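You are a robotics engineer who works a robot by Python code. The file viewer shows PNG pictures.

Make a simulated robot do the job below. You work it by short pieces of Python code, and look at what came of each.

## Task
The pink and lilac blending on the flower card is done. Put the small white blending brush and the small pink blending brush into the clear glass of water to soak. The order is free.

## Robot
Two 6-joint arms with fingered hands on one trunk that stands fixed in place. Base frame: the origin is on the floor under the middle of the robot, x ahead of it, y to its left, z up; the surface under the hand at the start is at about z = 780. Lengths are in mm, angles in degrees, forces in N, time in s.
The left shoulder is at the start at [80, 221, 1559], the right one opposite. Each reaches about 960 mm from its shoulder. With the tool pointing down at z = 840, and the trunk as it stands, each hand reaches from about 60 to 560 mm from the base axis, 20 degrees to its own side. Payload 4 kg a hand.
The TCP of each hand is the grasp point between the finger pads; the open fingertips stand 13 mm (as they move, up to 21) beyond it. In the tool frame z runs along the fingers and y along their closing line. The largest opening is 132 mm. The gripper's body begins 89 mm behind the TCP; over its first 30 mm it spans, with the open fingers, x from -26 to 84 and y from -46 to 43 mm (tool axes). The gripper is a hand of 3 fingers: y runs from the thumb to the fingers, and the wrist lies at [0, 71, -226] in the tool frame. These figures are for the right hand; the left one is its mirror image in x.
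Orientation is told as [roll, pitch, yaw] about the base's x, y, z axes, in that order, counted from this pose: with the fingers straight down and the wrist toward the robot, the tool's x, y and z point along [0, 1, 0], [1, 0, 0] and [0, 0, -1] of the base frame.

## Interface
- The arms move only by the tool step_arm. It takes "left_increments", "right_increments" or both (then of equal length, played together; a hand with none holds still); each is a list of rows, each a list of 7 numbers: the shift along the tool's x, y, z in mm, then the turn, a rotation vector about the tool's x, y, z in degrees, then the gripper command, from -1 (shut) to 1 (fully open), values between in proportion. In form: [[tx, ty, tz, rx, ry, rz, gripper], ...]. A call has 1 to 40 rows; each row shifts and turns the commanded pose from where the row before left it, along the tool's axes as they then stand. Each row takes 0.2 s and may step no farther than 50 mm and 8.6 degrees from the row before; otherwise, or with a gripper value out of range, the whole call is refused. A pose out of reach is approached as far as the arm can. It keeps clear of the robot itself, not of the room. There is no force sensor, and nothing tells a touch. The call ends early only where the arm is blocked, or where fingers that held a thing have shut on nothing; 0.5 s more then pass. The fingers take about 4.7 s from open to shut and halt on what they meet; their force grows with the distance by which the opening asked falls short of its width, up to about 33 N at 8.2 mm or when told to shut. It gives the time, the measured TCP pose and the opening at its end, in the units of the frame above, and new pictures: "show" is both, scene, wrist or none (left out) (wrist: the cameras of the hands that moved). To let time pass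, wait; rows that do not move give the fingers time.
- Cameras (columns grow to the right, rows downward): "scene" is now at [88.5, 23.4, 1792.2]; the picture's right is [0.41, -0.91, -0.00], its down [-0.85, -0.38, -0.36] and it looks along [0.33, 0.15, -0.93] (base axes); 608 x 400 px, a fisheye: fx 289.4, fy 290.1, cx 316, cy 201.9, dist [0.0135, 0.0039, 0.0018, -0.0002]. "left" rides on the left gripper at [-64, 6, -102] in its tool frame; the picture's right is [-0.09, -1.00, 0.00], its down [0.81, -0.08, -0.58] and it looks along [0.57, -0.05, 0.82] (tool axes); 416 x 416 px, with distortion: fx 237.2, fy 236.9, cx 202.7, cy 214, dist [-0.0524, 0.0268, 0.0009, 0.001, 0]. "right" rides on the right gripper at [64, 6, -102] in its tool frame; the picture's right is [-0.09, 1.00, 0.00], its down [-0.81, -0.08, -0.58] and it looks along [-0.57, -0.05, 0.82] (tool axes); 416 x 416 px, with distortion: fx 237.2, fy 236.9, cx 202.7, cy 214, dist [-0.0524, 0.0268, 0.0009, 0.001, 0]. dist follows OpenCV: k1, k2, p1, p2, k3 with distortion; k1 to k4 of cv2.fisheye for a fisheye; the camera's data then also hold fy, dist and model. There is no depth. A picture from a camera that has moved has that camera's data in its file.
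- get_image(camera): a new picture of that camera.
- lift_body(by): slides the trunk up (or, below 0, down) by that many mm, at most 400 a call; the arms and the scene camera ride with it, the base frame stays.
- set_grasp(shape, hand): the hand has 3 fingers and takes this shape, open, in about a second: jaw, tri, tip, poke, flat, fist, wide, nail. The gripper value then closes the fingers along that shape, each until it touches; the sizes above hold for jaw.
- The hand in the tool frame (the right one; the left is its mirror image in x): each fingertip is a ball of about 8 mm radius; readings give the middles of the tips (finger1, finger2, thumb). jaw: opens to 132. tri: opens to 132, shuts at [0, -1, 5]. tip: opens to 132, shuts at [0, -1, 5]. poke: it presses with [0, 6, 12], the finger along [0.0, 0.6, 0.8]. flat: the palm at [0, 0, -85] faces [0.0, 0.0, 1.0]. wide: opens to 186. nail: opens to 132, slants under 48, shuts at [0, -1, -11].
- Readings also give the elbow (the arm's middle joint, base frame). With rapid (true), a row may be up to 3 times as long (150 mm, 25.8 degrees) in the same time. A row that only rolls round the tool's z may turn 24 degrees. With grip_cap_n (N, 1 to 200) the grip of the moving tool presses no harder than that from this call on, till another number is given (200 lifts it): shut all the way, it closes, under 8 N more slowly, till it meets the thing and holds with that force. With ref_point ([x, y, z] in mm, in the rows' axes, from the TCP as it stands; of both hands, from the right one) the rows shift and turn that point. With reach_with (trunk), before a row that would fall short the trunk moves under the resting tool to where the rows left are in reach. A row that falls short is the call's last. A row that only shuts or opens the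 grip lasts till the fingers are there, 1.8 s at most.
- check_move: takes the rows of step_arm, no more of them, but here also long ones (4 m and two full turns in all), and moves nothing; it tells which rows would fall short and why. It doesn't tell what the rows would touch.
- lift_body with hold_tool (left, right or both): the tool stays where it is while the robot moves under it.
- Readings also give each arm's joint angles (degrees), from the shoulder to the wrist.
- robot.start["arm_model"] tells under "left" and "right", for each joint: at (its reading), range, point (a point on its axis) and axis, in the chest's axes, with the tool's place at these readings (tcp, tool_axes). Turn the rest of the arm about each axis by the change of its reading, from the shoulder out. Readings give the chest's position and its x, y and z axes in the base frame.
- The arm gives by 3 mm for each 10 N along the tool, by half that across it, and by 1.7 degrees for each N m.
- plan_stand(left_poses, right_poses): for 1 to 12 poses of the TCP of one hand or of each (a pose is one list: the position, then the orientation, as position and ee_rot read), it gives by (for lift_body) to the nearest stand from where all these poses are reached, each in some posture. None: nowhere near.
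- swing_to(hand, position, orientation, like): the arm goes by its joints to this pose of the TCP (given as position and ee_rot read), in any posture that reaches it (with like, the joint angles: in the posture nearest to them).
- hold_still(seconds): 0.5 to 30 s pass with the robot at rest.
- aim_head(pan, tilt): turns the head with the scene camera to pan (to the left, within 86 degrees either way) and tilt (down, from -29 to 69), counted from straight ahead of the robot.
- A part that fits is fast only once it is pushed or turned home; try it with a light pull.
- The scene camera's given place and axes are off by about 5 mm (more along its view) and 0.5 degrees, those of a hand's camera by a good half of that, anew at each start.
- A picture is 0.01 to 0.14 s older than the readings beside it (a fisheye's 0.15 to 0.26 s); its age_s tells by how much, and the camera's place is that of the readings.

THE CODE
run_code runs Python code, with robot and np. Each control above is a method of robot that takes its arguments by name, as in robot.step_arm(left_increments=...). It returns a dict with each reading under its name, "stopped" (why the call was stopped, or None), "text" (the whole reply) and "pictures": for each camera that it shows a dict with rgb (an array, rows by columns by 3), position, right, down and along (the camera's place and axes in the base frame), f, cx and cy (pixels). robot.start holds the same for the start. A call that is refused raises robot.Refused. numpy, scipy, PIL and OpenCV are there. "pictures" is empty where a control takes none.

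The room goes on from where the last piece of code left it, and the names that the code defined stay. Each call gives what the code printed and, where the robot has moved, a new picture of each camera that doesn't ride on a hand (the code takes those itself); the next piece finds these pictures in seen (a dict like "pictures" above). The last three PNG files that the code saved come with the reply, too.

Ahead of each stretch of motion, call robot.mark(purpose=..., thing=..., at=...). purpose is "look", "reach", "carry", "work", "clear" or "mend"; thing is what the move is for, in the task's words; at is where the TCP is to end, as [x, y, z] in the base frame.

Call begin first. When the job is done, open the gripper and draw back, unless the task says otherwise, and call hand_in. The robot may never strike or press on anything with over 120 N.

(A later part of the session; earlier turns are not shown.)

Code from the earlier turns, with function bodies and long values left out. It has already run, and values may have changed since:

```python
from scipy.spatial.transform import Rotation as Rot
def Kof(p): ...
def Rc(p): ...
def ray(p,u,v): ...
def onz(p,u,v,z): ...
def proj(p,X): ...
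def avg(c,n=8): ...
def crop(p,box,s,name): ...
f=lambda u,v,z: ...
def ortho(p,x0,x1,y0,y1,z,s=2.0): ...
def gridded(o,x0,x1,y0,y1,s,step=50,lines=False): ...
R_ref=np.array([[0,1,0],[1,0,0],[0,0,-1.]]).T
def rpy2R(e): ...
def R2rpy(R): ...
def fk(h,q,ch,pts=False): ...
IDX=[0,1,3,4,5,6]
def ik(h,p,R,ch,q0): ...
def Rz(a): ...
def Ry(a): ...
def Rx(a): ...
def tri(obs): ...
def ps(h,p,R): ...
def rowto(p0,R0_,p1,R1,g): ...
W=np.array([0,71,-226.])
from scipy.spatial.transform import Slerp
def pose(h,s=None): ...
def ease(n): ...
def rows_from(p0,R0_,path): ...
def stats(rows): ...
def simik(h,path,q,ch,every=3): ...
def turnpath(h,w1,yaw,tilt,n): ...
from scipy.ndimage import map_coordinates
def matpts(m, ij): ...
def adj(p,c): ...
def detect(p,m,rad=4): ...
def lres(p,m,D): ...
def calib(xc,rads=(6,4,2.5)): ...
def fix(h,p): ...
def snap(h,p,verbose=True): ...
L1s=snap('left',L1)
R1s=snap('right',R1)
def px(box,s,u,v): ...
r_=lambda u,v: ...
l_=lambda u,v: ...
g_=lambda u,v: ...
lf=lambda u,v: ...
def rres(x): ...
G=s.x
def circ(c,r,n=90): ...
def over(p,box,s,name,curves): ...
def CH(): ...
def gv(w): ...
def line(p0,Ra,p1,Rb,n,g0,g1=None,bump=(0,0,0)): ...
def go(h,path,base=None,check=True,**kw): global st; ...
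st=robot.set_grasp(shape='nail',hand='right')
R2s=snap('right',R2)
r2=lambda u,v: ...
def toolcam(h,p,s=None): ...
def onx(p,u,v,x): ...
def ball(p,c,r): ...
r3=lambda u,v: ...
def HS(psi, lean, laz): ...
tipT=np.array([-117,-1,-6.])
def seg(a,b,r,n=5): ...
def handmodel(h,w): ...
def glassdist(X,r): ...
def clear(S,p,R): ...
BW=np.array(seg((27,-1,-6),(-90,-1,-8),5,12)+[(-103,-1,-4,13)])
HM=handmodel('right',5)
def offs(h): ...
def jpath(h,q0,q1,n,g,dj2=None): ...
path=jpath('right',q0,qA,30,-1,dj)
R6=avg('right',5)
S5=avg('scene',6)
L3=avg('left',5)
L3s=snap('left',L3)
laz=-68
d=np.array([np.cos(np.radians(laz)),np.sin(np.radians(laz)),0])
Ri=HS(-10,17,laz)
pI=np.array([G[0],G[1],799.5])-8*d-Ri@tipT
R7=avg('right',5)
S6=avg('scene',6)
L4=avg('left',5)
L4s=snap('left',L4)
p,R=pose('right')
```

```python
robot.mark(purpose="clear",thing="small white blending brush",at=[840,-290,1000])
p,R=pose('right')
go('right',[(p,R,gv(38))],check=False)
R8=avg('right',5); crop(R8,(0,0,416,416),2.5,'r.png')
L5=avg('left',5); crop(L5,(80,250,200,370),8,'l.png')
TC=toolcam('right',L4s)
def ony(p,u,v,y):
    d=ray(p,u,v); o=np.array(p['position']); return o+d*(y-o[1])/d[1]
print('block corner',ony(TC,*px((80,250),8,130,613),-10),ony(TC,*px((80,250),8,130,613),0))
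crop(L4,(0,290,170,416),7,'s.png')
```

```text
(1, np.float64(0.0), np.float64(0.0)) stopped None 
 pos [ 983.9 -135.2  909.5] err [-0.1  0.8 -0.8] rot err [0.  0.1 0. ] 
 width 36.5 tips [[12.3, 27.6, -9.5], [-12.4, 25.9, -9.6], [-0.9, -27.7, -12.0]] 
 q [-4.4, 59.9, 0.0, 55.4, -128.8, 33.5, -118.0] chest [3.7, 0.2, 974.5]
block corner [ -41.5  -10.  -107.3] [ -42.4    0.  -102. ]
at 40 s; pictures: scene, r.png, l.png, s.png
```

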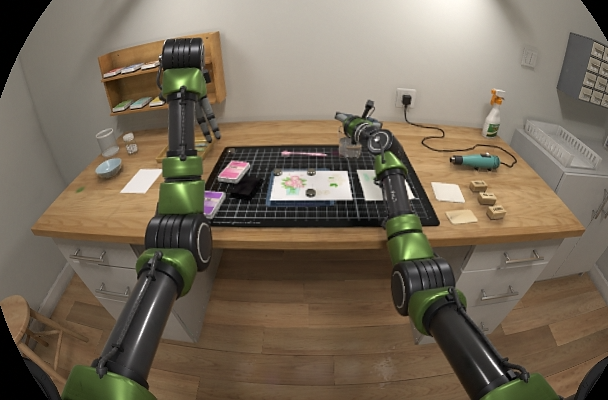

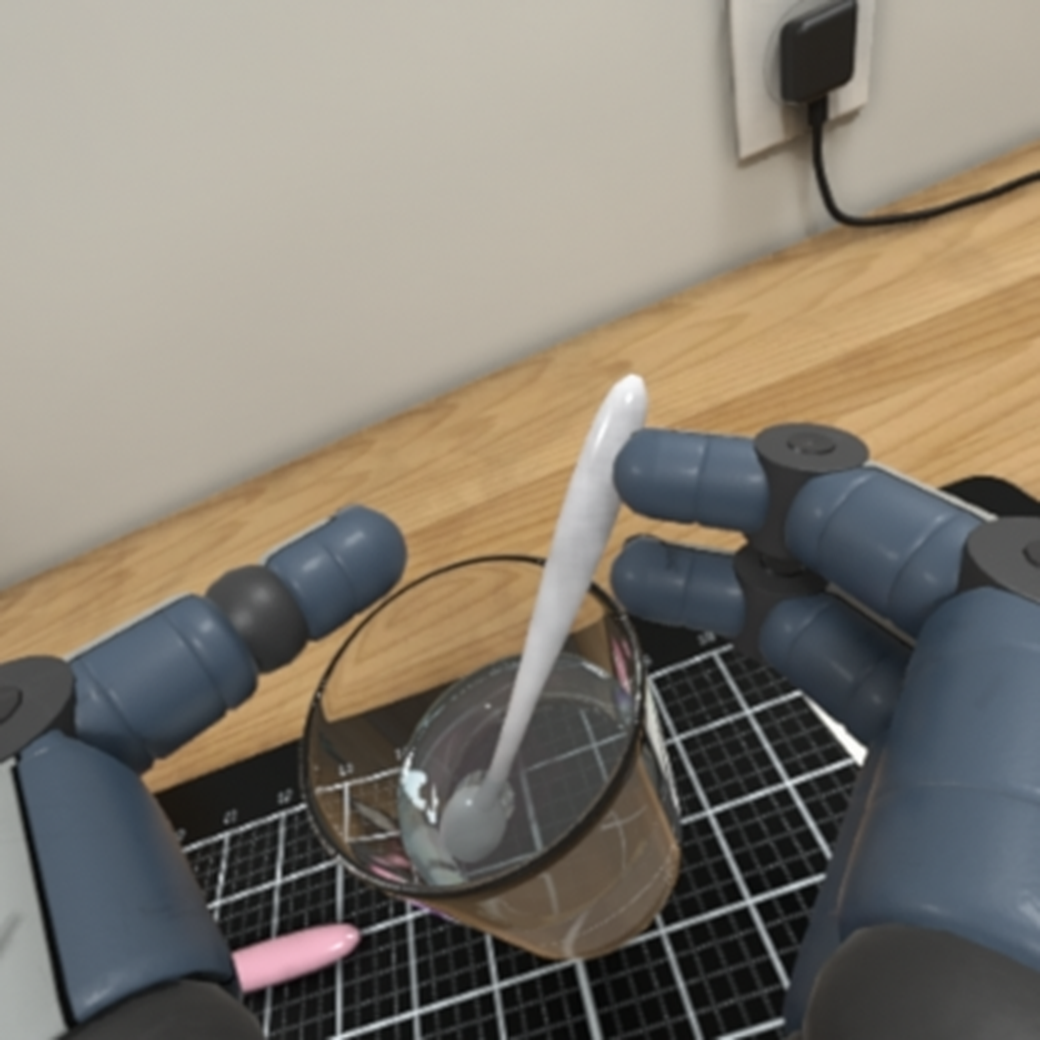

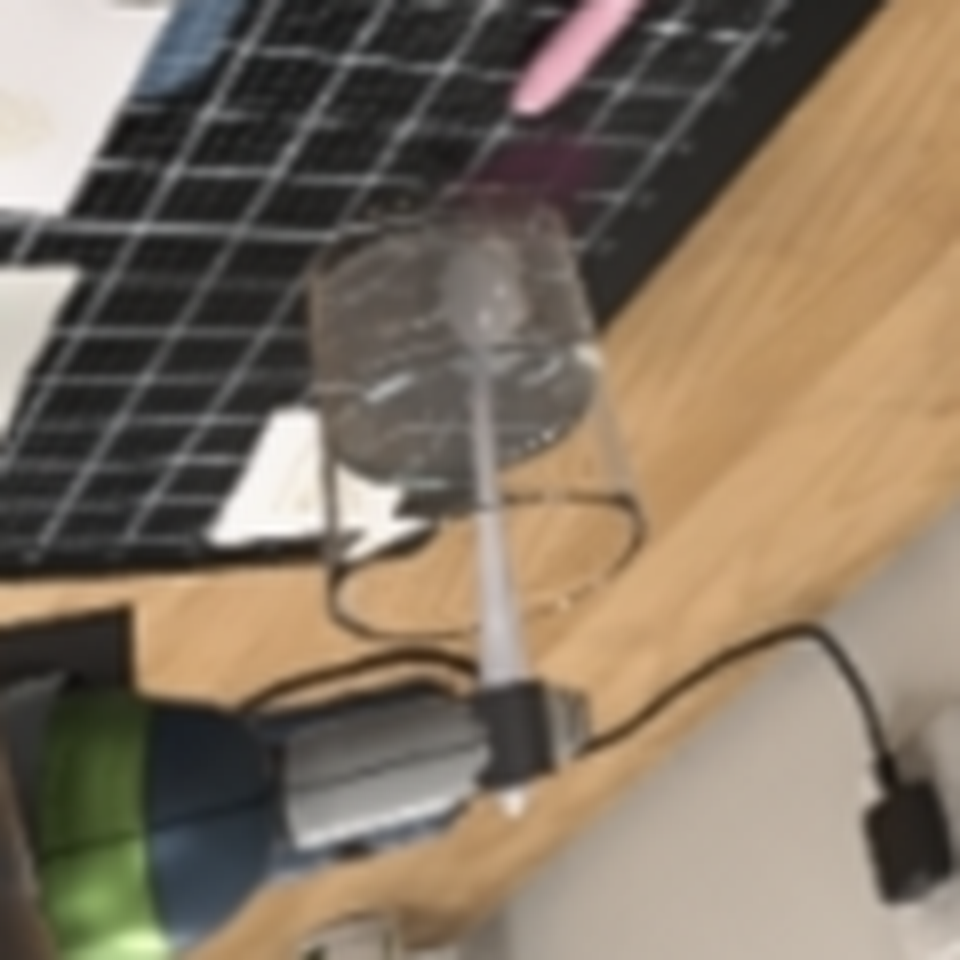

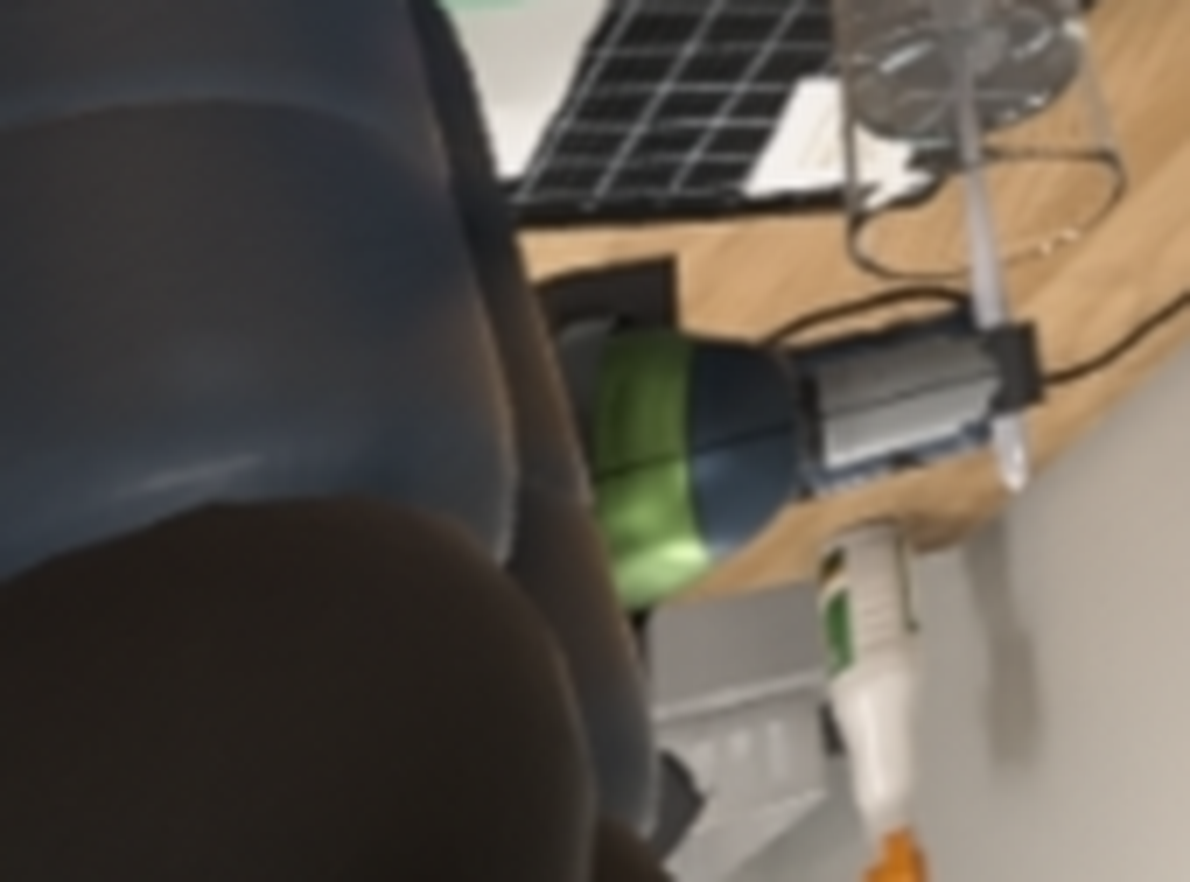

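```python
def bez(P,s):
    P=[np.array(a,float) for a in P]
    while len(P)>1: P=[a+(b-a)*s for a,b in zip(P[:-1],P[1:])]
    return P[0]
p0,Ra=pose('right'); Rb=HS(28,18,10); p1=np.array([850,-285,945.])
back=-Ra[:,2]; sl=Slerp([0,1],Rot.from_matrix([Ra,Rb])); n=18
path=[(bez([p0,p0+back*45+[0,0,3],p0+back*110+[0,-10,15],p1],s),sl(min(1,s**2.0)).as_matrix(),gv(46)) for s in ease(n)]
HM46=handmodel('right',44)
for i,(p,R,g) in enumerate(path): print(i,p,*clear(HM46,p,R))
simik('right',path,st['right_joint angles'],CH(),6)
go('right',path)
R9=avg('right',5); R9s=snap('right',R9); crop(R9,(0,0,416,416),2.5,'r.png')
L6=avg('left',5); crop(L6,(80,200,220,370),6,'l.png')
```

```text
0 [ 982.7 -135.   909.8] 5.7 87.5
1 [ 979.3 -134.5  910.6] 6.3 88.3
2 [ 973.8 -133.9  911.9] 7.8 89.8
3 [ 966.4 -133.3  913.8] 10.5 92.1
4 [ 957.3 -133.2  916.3] 15.1 95.2
5 [ 946.8 -134.   919.2] 22.1 99.2
6 [ 935.1 -136.5  922.6] 31.7 104.1
7 [ 922.8 -141.3  926.1] 43.8 108.7
8 [ 910.4 -149.   929.8] 55.1 113.2
9 [ 898.3 -160.1  933.3] 66.3 117.7
10 [ 887.1 -174.7  936.5] 79.7 122.0
11 [ 877.1 -192.4  939.2] 95.0 125.9
12 [ 868.6 -212.3  941.3] 111.8 129.3
13 [ 861.7 -233.   942.9] 129.3 132.0
14 [ 856.5 -252.8  944. ] 146.0 134.1
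15 [ 852.9 -269.5  944.6] 160.2 135.4
16 [ 850.7 -280.9  944.9] 170.0 136.3
17 [ 850. -285.  945.] 173.6 136.5
0 [ 982.7 -135.   909.8] [  -4.5   59.6   55.6 -129.2   33.5 -117.6] 0.0
6 [ 935.1 -136.5  922.6] [  -3.1   52.9   72.4 -132.8   44.9 -110.5] 0.0
12 [ 868.6 -212.3  941.3] [  11.4   53.9   78.4 -109.7   77.1 -119.3] 0.0
17 [ 850. -285.  945.] [  20.7   63.1   62.4  -97.7   95.4 -129.5] 0.0
(18, np.float64(21.9), np.float64(4.5)) stopped None 
 pos [ 849.8 -284.8  946. ] err [-0.2  0.2  1. ] rot err [-0.3 -0.  -0.4] 
 width 44.5 tips [[12.0, 31.4, -10.5], [-11.9, 30.1, -9.7], [-0.1, -32.4, -12.1]] 
 q [20.6, 63.0, 0.0, 63.3, -98.1, 95.2, -129.0] chest [3.8, -1.4, 973.8]
snap 217 0.06 [1.6 0.8 1.8] [-0.07, 0.08, 0.09]
at 45 s; pictures: scene, r.png, l.png
```

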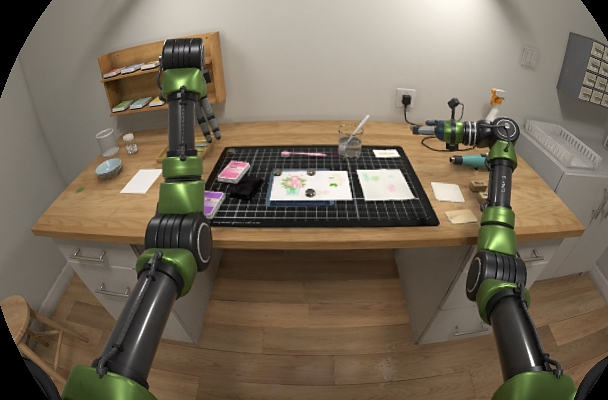

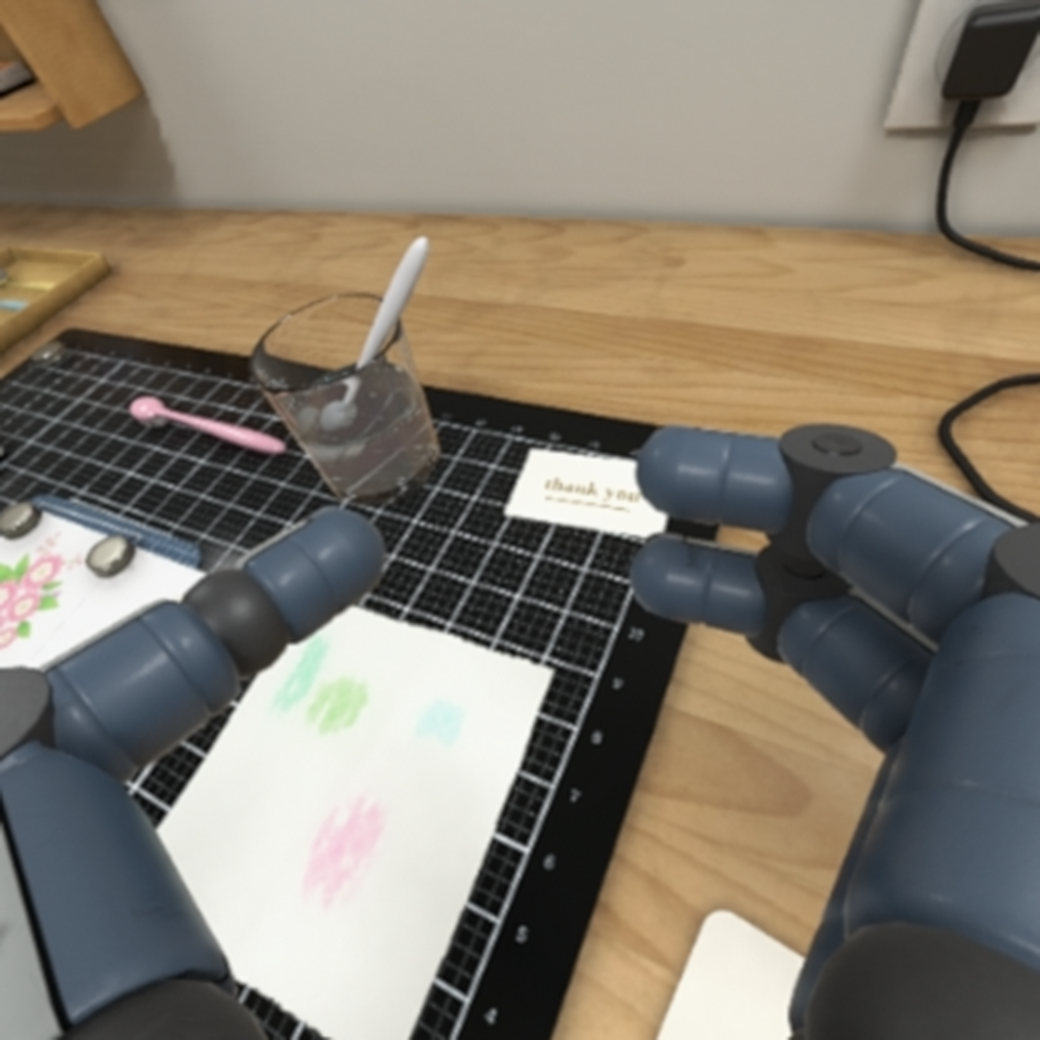

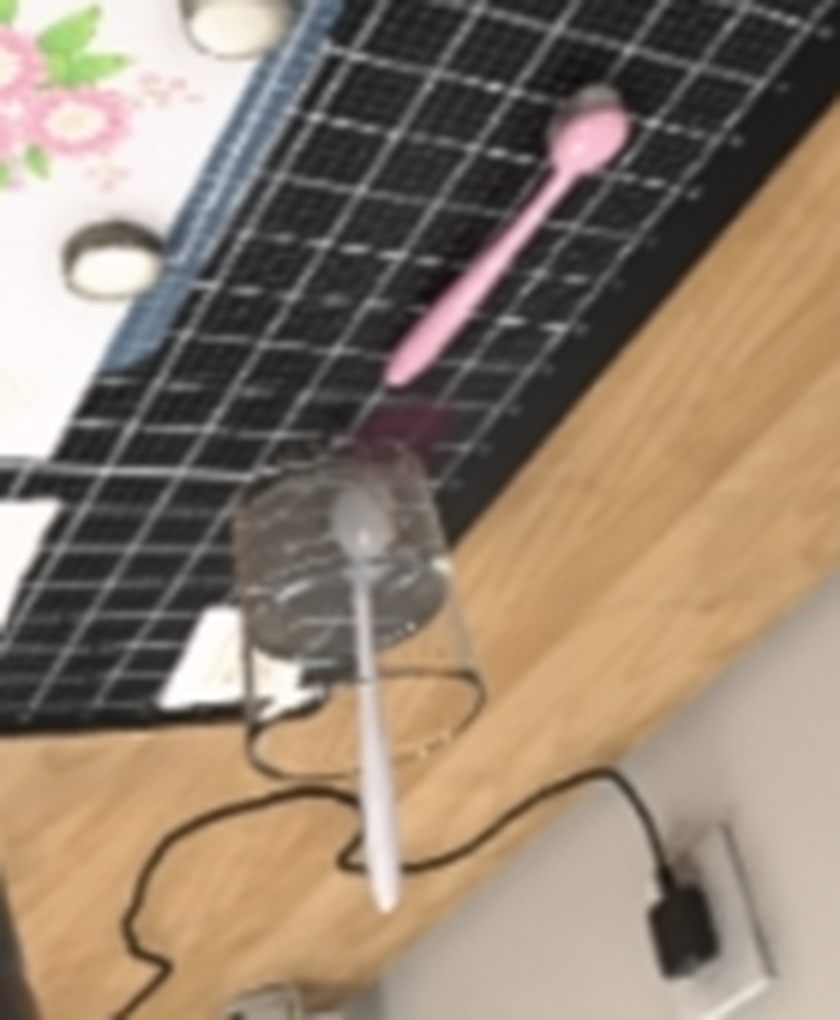

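```python
robot.mark(purpose="reach",thing="small pink blending brush",at=[957,18,812])
st=robot.set_grasp(shape='poke',hand='left'); print(st['text'])
L7=avg('left',5); TCl=toolcam('left',fix('left',L7))
over(TCl,(0,0,416,416),2.6,'l.png',[ball(TCl,c,8) for c in st['left_fingertips']])
```

```text
clock: 46.4
left_position: [805.9, 282.7, 991.9]
left_ee_rot: [10.7, 19.4, -150.3]
left_grip_width: 0.0
left_shape: poke
left_fingertips: [[-11.8, 11.7, -19.8], [12.3, 11.8, -19.6], [-0.1, 23.5, -12.3]]
left_joint angles: [2.9, 73.7, 0.0, 75.5, -15.1, -89.8, -159.5]
left_elbow: [452.3, 239.3, 905.0]
right_position: [849.7, -284.7, 945.9]
right_ee_rot: [72.7, 5.2, -63.2]
right_grip_width: 44.5
right_shape: nail
right_fingertips: [[12.0, 31.4, -10.5], [-11.9, 30.1, -9.7], [-0.1, -32.4, -12.1]]
right_joint angles: [20.6, 63.0, 0.0, 63.3, -98.1, 95.2, -129.0]
right_elbow: [409.3, -344.7, 837.4]
trunk travel left (down, up): [-226.0, 614.0]
chest position: [3.8, -1.4, 973.8]
chest axes: [[1.0, 0.0, -0.0042], [0.0, 1.0, 0.0005], [0.0042, -0.0005, 1.0]]
head pan, tilt: [-0.1, 38.0]
at 46 s; pictures: scene, l.png
```

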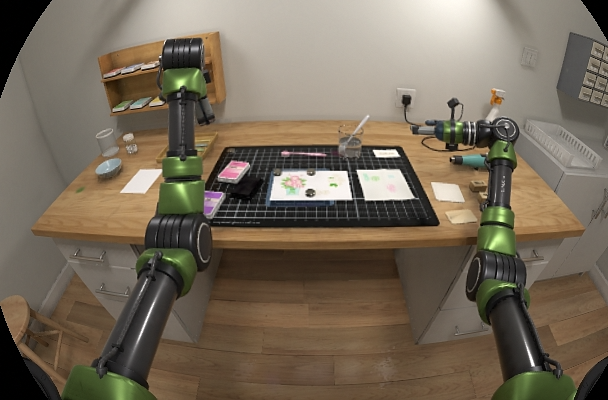

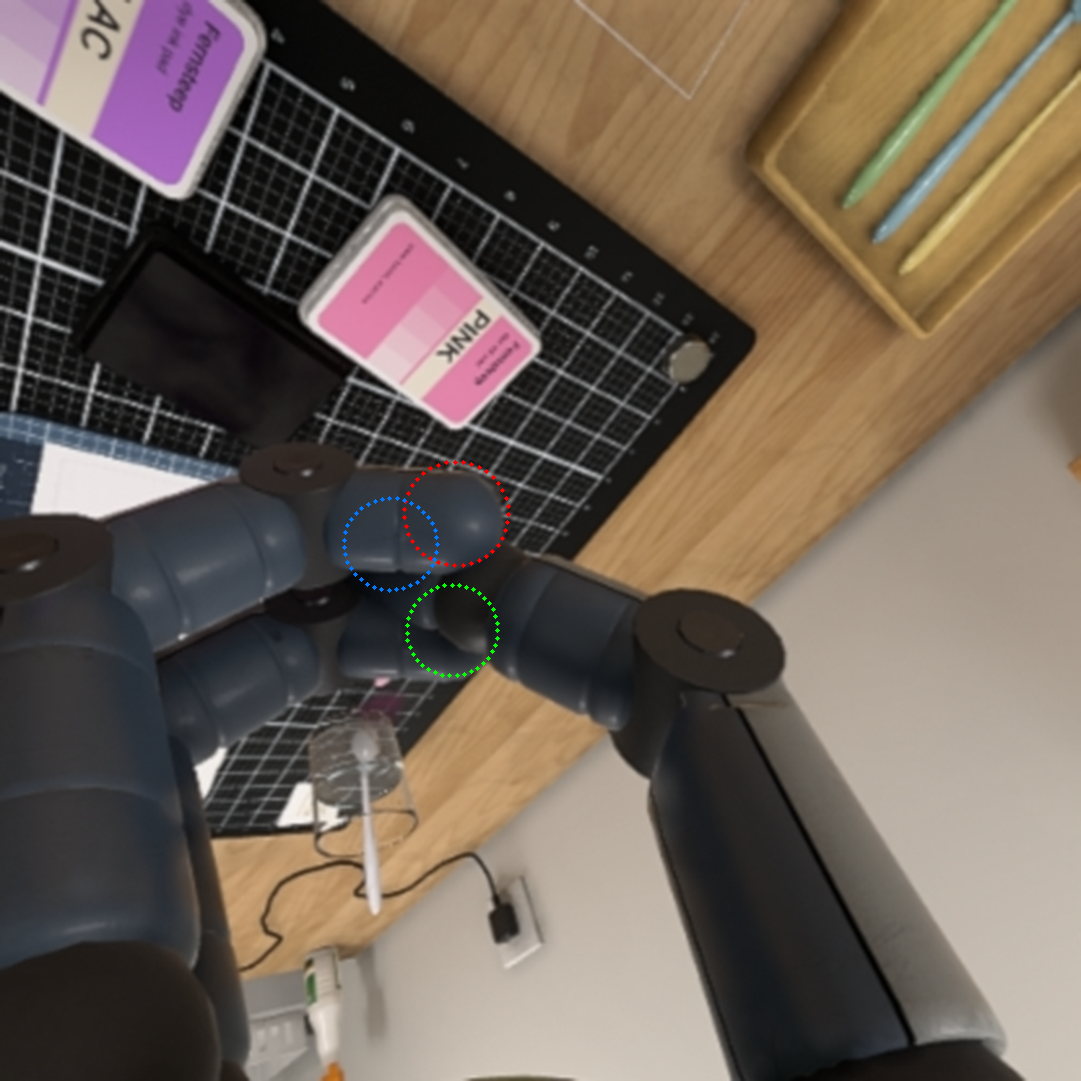

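```python
st=robot.hold_still(seconds=0.5); print(st['clock'],st['left_fingertips'],st['left_grip_width'])
L7=avg('left',5); TCl=toolcam('left',fix('left',L7))
over(TCl,(0,120,330,330),3.8,'l.png',[ball(TCl,c,8) for c in st['left_fingertips']])
S7=avg('scene',6); crop(S7,(170,70,240,150),12,'s.png')
```

```text
46.9 [[-11.9, 14.0, -22.7], [12.2, 14.1, -22.8], [0.3, 25.2, -16.2]] 0.0
at 47 s; pictures: scene, l.png, s.png
```

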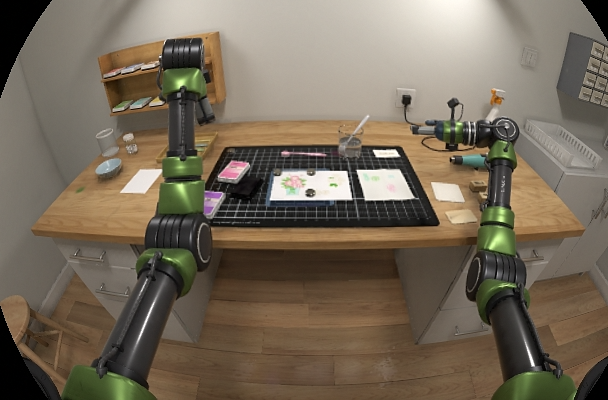

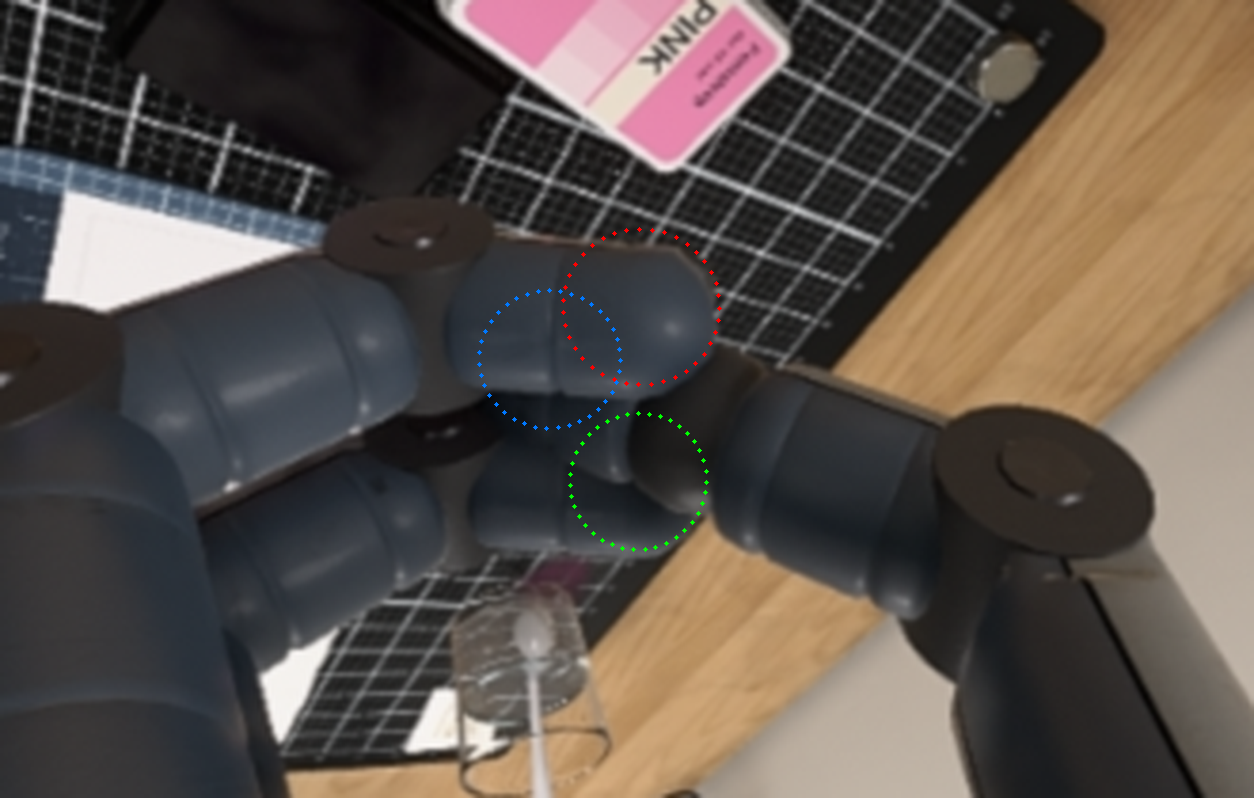

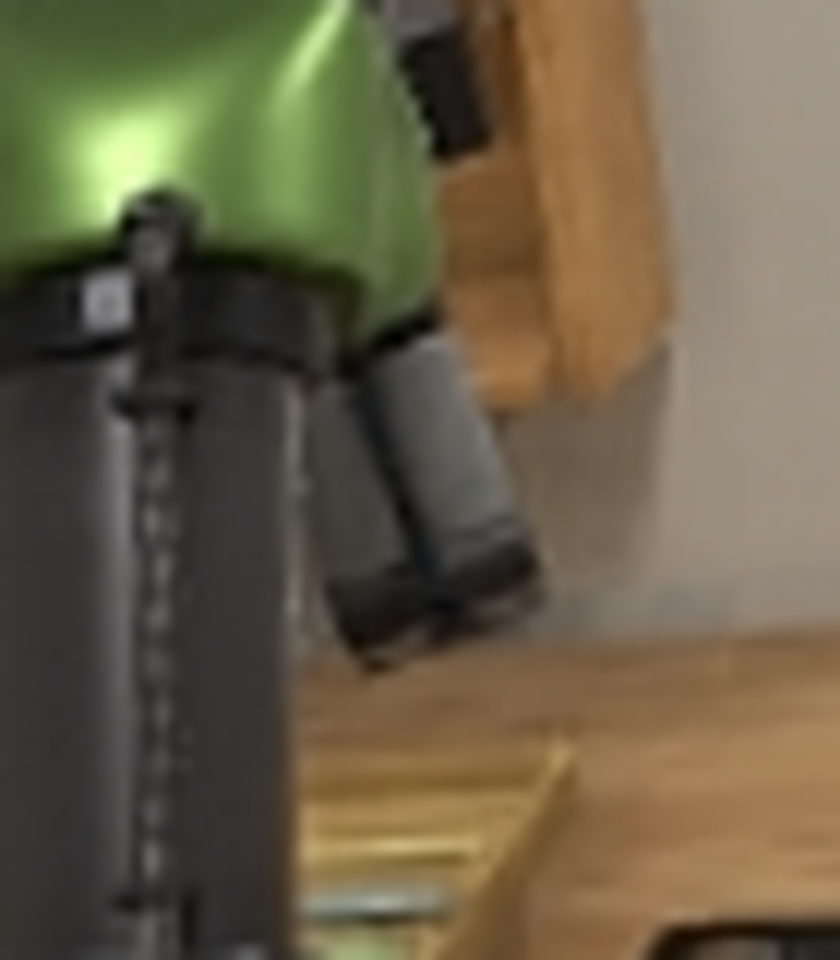

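```python
def FL(a,t,lean=0): return Rz(a)@Rx(lean)@Ry(-t)@Rz(180)@R_ref
Rh=FL(0,36); ph=np.array([952,20,850.])
path=line(*pose('left'),ph,Rh,18,1,bump=(0,0,25))
simik('left',path,st['left_joint angles'],CH(),3)
go('left',path)
L8=avg('left',5); TCl=toolcam('left',fix('left',L8)); L8s=snap('left',L8)
over(TCl,(0,0,416,416),2.6,'l.png',[ball(TCl,c,8) for c in st['left_fingertips']])
R10=avg('right',5); crop(R10,(0,60,200,260),5,'r.png')
```

```text
0 [807.2 280.4 991.5] [   2.7   73.8   74.8  -15.1  -89.2 -159.6] 0.0
3 [824.3 249.5 985. ] [  -0.1   73.3   73.1  -15.9  -85.2 -159.9] 0.0
6 [855.  194.4 966.5] [  -4.7   72.3   69.   -17.2  -76.9 -160.1] 0.0
9 [891.1 129.5 933.5] [  -9.6   71.3   61.7  -18.9  -65.2 -160. ] 0.0
12 [924.4  69.5 892.1] [ -13.5   71.6   50.8  -21.4  -51.8 -158.7] 0.0
15 [947.   29.  858.2] [ -15.8   74.1   38.3  -25.3  -40.2 -155.4] 0.0
17 [952.  20. 850.] [ -16.3   75.2   34.1  -26.9  -37.  -153.9] 0.0
(18, np.float64(27.9), np.float64(2.6)) stopped None 
 pos [952.2  20.5 848.8] err [ 0.2  0.5 -1.2] rot err [0.3 0.1 0.2] 
 width 0.0 tips [[-11.9, 14.8, -23.1], [12.1, 15.2, -24.0], [0.1, 26.1, -17.9]] 
 q [-16.4, 75.4, 0.0, 33.8, -27.5, -37.0, -153.4] chest [5.0, -2.1, 973.9]
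snap 159 0.05 [ 0.9  1.7 -0.2] [-0.06, 0.14, 0.01]
at 52 s; pictures: scene, l.png, r.png
```

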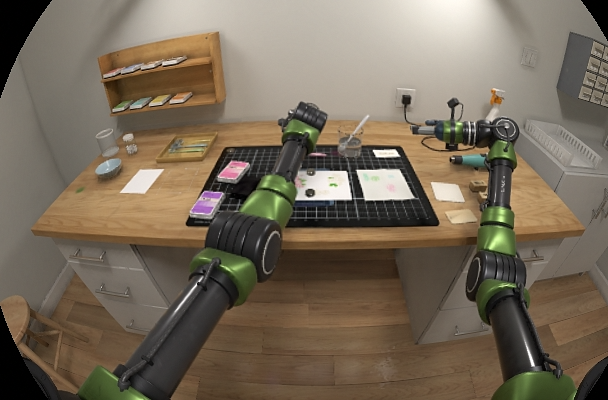

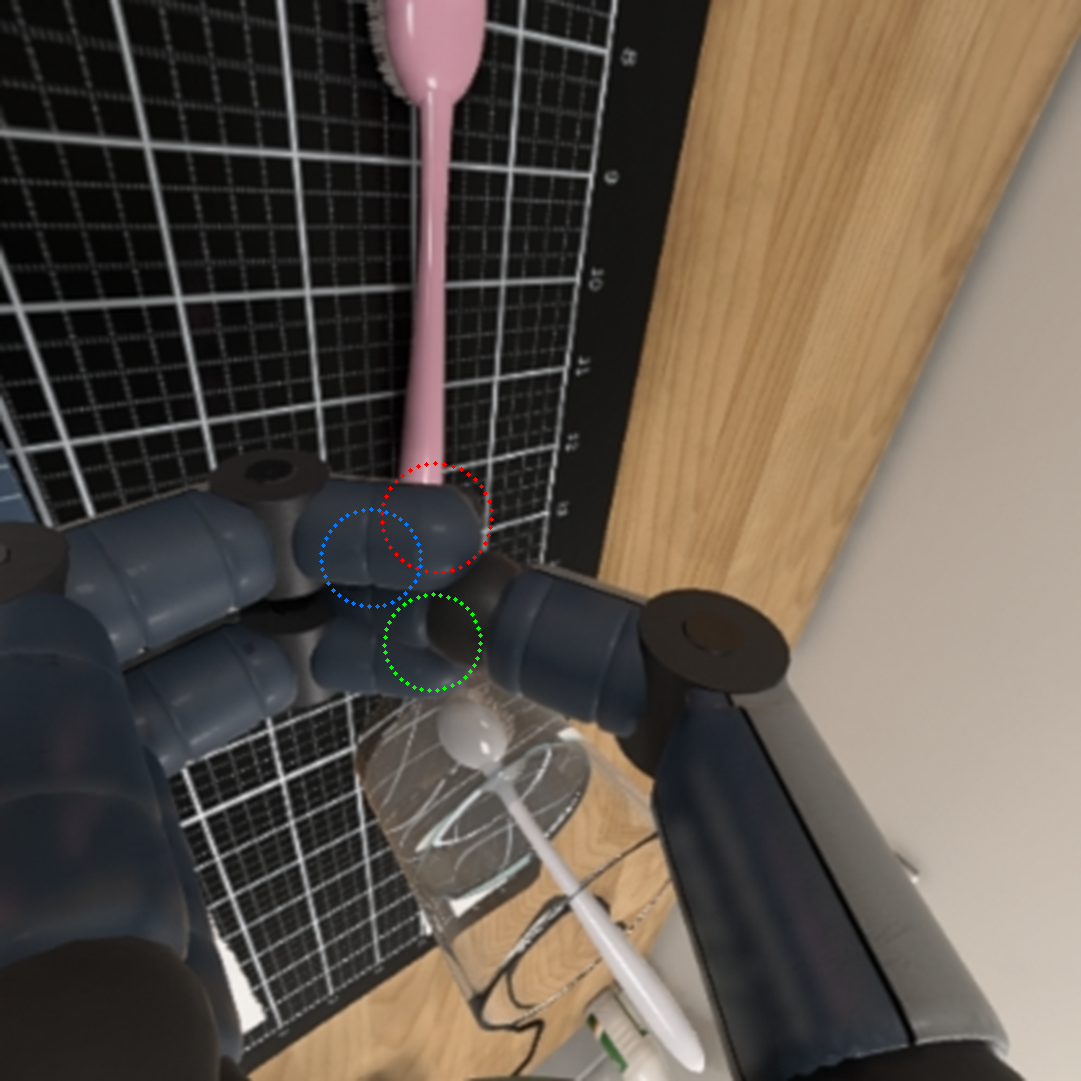

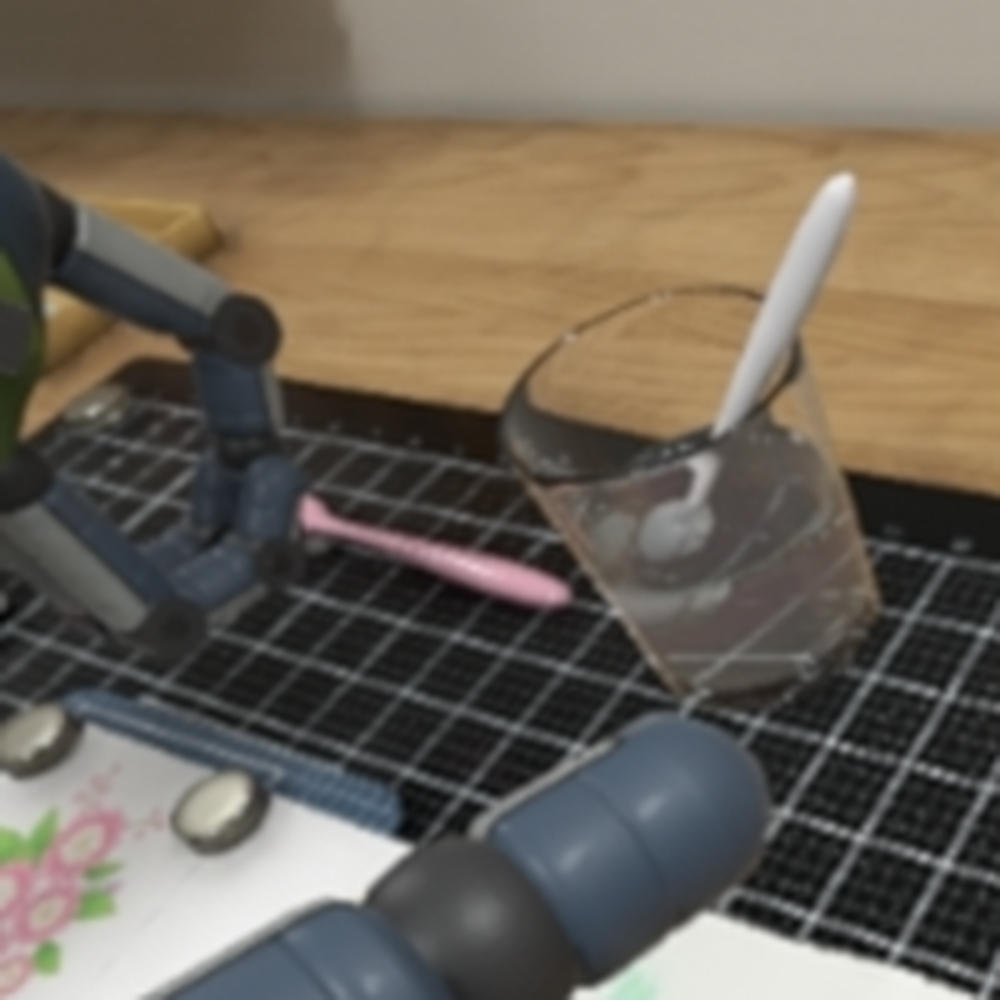

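```python
robot.mark(purpose="mend",thing="small pink blending brush",at=[952,20,849])
st=robot.set_grasp(shape='jaw',hand='left'); print(st['clock'],st['left_fingertips'],st['left_grip_width'],st['left_position'])
if st['left_grip_width']>40:
    robot.mark(purpose="reach",thing="small pink blending brush",at=[955,58,806])
    p0,Ra=pose('left'); Rn=FL(0,33)
    path=line(p0,Ra,[953,58,832],Rn,18,gv(20))
    path=[(np.array([p[0],p[1],p0[2]+(832-p0[2])*s**2]),R,g) for (p,R,g),s in zip(path,ease(18))]
    simik('left',path,st['left_joint angles'],CH(),9)
    go('left',path)
L9=avg('left',5); TCl=toolcam('left',fix('left',L9)); L9s=snap('left',L9)
over(TCl,(0,0,416,416),2.6,'l.png',[ball(TCl,c,8) for c in st['left_fingertips']])
R11=avg('right',5); crop(R11,(0,80,140,240),7,'r.png')
```

```text
52.8 [[-12.2, 73.3, 5.7], [12.2, 73.3, 5.6], [-0.3, -73.6, 5.9]] 132.0 [952.2, 20.5, 848.9]
0 [952.2  20.8 848.9] [ -16.3   74.9   34.6  -27.2  -37.4 -153.9] 0.0
9 [952.7  42.4 843.2] [ -14.5   74.3   35.8  -22.9  -38.7 -157.9] 0.0
17 [953.  58. 832.] [ -13.1   73.5   36.3  -20.2  -39.  -160.1] 0.0
(18, np.float64(3.5), np.float64(0.2)) stopped None 
 pos [952.5  58.3 832. ] err [-0.5  0.3  0. ] rot err [-0.   0.  -0.3] 
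 width 20.3 tips [[-11.7, 18.6, 4.5], [12.1, 17.9, 5.2], [-0.8, -18.6, 4.1]] 
 q [-13.1, 73.5, 0.0, 36.6, -19.7, -38.9, -160.6] chest [4.9, -2.0, 973.9]
snap 166 0.04 [-0.9  0.9 -0.2] [-0.12, 0.08, -0.01]
at 59 s; pictures: scene, l.png, r.png
```

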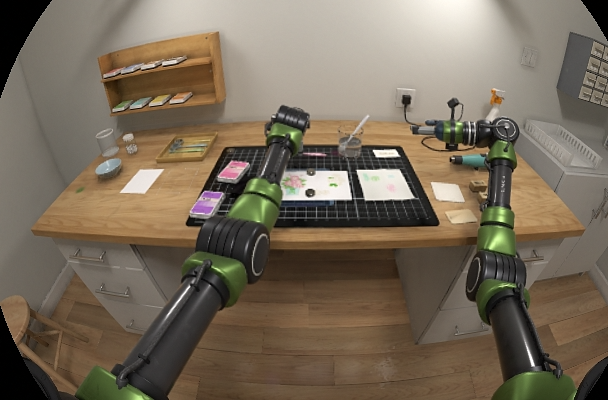

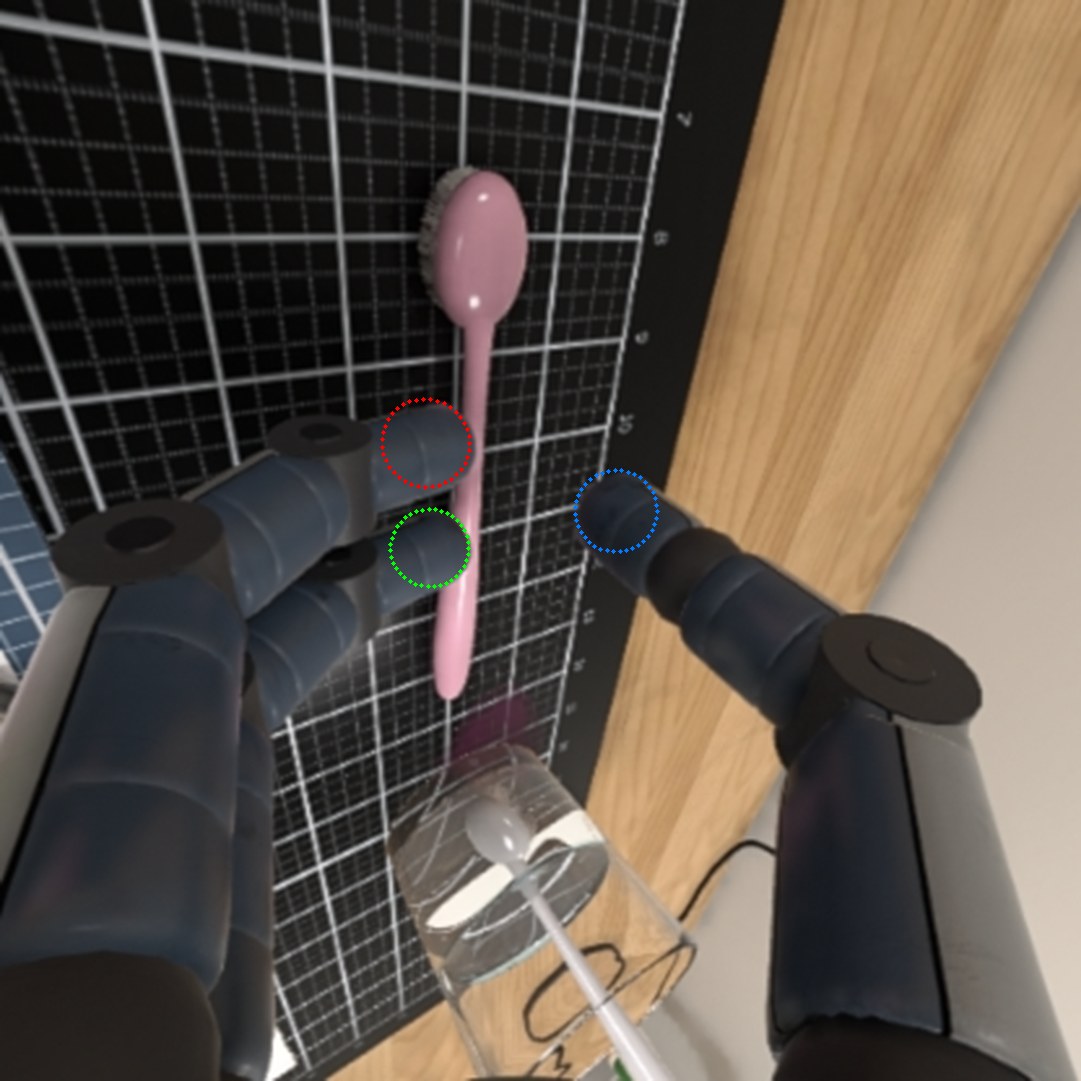

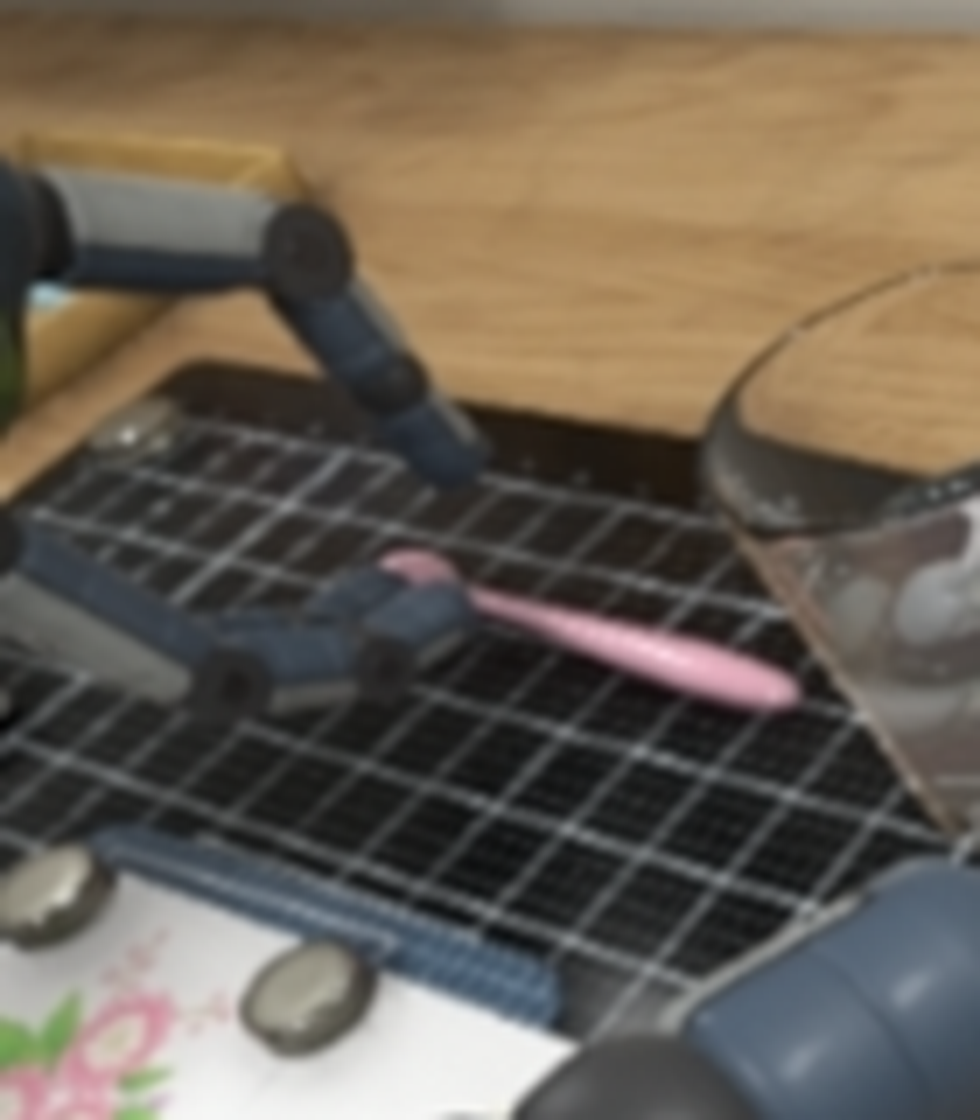

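```python
for n,u,v,x in [('f1 dip',320,433,-21.5),('f1 pip',139,538,-22.5),('th pip',901,662,-11)]:
    print(n,onx(TCl,*px((0,0),2.6,u,v),x))
R11s=snap('right',R11); TX=toolcam('left',R11s)
for n,u,v,x in [('f2 dip',387,665,21),('f2 pip',230,685,22),('th pip',310,252,11),('th dip',398,380,7),('f2 tip',447,612,12),('th tip',452,455,0)]:
    print('side',n,onx(TX,*px((0,80),7,u,v),x))
def pinkness(p):
    a=p['rgb'].astype(float); return a[...,0]-a[...,1]+0.0*a[...,2]
def edges(p,y):
    o=p['position']; c=np.array([959.5,y,796]); d=c-o; d[1]=0; d/=np.linalg.norm(d); n=np.array([-d[2],0,d[0]])
    s=np.arange(-14,14,.1); uv=proj(p,c+s[:,None]*n); v=map_coordinates(p['rgb'][...,0].astype(float)**1.0,[uv[:,1],uv[:,0]],order=1); k=map_coordinates(pinkness(p),[uv[:,1],uv[:,0]],order=1)
    m=np.where(k>k.max()*.6)[0]; return [(o[[0,2]],(c+s[i]*n)[[0,2]]) for i in (m[0],m[-1])]
for y in (-25,-10,5,15,25,35,45,55,65,75):
    cams=[R1s,R2s,R9s,L1s]+([L8s] if y>-5 else [])+([L9s] if y>62 or y<0 else [])
    E=[edges(p,y) for p in cams]; A=[];b=[];ws=[]
    for e in E:
        o=e[0][0]; m=(e[0][1]+e[1][1])/2; d=(m-o)/np.linalg.norm(m-o); n=np.array([-d[1],d[0]]); A.append(n); b.append(n@m); ws.append(np.linalg.norm(e[0][1]-e[1][1]))
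    c,res,_,_=np.linalg.lstsq(np.array(A),np.array(b),rcond=None); print(y,c,np.array(A)@c-b,'w',np.array(ws))
print([round(float(np.degrees(np.arctan2(959-p['position'][0],p['position'][2]-796)))) for p in [R1s,R2s,R9s,L1s,L8s,L9s]])
crop(L9,(90,140,290,260),6,'l.png')
```

```text
f1 dip [-21.5  31.5 -15.9]
f1 pip [-22.5  41.8 -47.1]
th pip [-11.  -47.2 -45.5]
snap 179 0.06 [1.6 0.8 1.8] [-0.07, 0.07, 0.1]
side f2 dip [ 21.   33.2 -12. ]
side f2 pip [ 22.   45.1 -44.6]
side th pip [ 11.  -47.8 -44.3]
side th dip [  7.  -30.2 -17. ]
side f2 tip [12.  17.7  5.1]
side th tip [  0.  -19.4   4.6]
Traceback (most recent call last):
  File "code30", line 15, in <module>
    E=[edges(p,y) for p in cams]; A=[];b=[];ws=[]
       ~~~~~^^^^^
  File "code30", line 12, in edges
    m=np.where(k>k.max()*.6)[0]; return [(o[[0,2]],(c+s[i]*n)[[0,2]]) for i in (m[0],m[-1])]
                                                                                ~^^^
IndexError: index 0 is out of bounds for axis 0 with size 0
at 59 s; pictures: none, as the robot has not moved
```

```python
for y in (-25,-10,5,15,25,35,45,55,65,75):
    cams=[R1s,R9s,L1s]+([R2s] if y>0 else [])+([L8s] if y>10 else [])+([L9s] if y>62 or y<0 else [])
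    try: E=[edges(p,y) for p in cams]
    except Exception as ex: print(y,ex); continue
    A=[];b=[];ws=[]
    for e in E:
        o=e[0][0]; m=(e[0][1]+e[1][1])/2; d=(m-o)/np.linalg.norm(m-o); n=np.array([-d[1],d[0]]); A.append(n); b.append(n@m); ws.append(np.linalg.norm(e[0][1]-e[1][1]))
    c,res,_,_=np.linalg.lstsq(np.array(A),np.array(b),rcond=None); print(y,c,np.array(A)@c-b,'w',np.array(ws))
print([round(float(np.degrees(np.arctan2(959-p['position'][0],p['position'][2]-796)))) for p in [R1s,R9s,L1s,R2s,L8s,L9s]])
crop(L9,(90,140,290,260),6,'l.png')
```

```text
-25 [957.5 794.8] [-0.1 -0.4  0.4  0.1] w [8.5 9.6 9.  8. ]
-10 [958.1 795. ] [-0.  -0.4  0.3  0.1] w [ 9.5 11.1 10.6 10.4]
5 [958.1 796.2] [ 0.1 -0.  -0.  -0. ] w [ 9.9 11.6 10.3  7.6]
15 [959.  796.2] [-0.   0.2  0.3 -0.2 -0.4] w [ 9.1 11.  10.   7.   8.5]
25 [959.  797.2] [-0.2  0.4  0.1 -0.  -0.3] w [8.2 9.9 8.8 6.5 7.6]
35 [959.1 797.8] [ 0.1  0.2  0.1 -0.1 -0.2] w [7.6 8.7 7.9 5.7 6.6]
45 [959.1 798.7] [-0.1  0.1  0.2 -0.  -0.2] w [7.5 7.6 7.1 5.1 5.6]
55 [958.9 799.2] [ 0.   0.2  0.1 -0.1 -0.2] w [7.2 7.  6.8 4.6 5. ]
65 [959.  799.7] [ 0.1  0.1  0.4 -0.2 -0.1 -0.3] w [7.  6.7 6.7 4.2 4.7 4.5]
75 [959.  800.3] [ 0.   0.   0.2 -0.1 -0.  -0.2] w [7.2 6.9 7.2 4.3 4.7 4.7]
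[47, 35, 39, 60, 28, 29]
at 59 s; pictures: l.png
```

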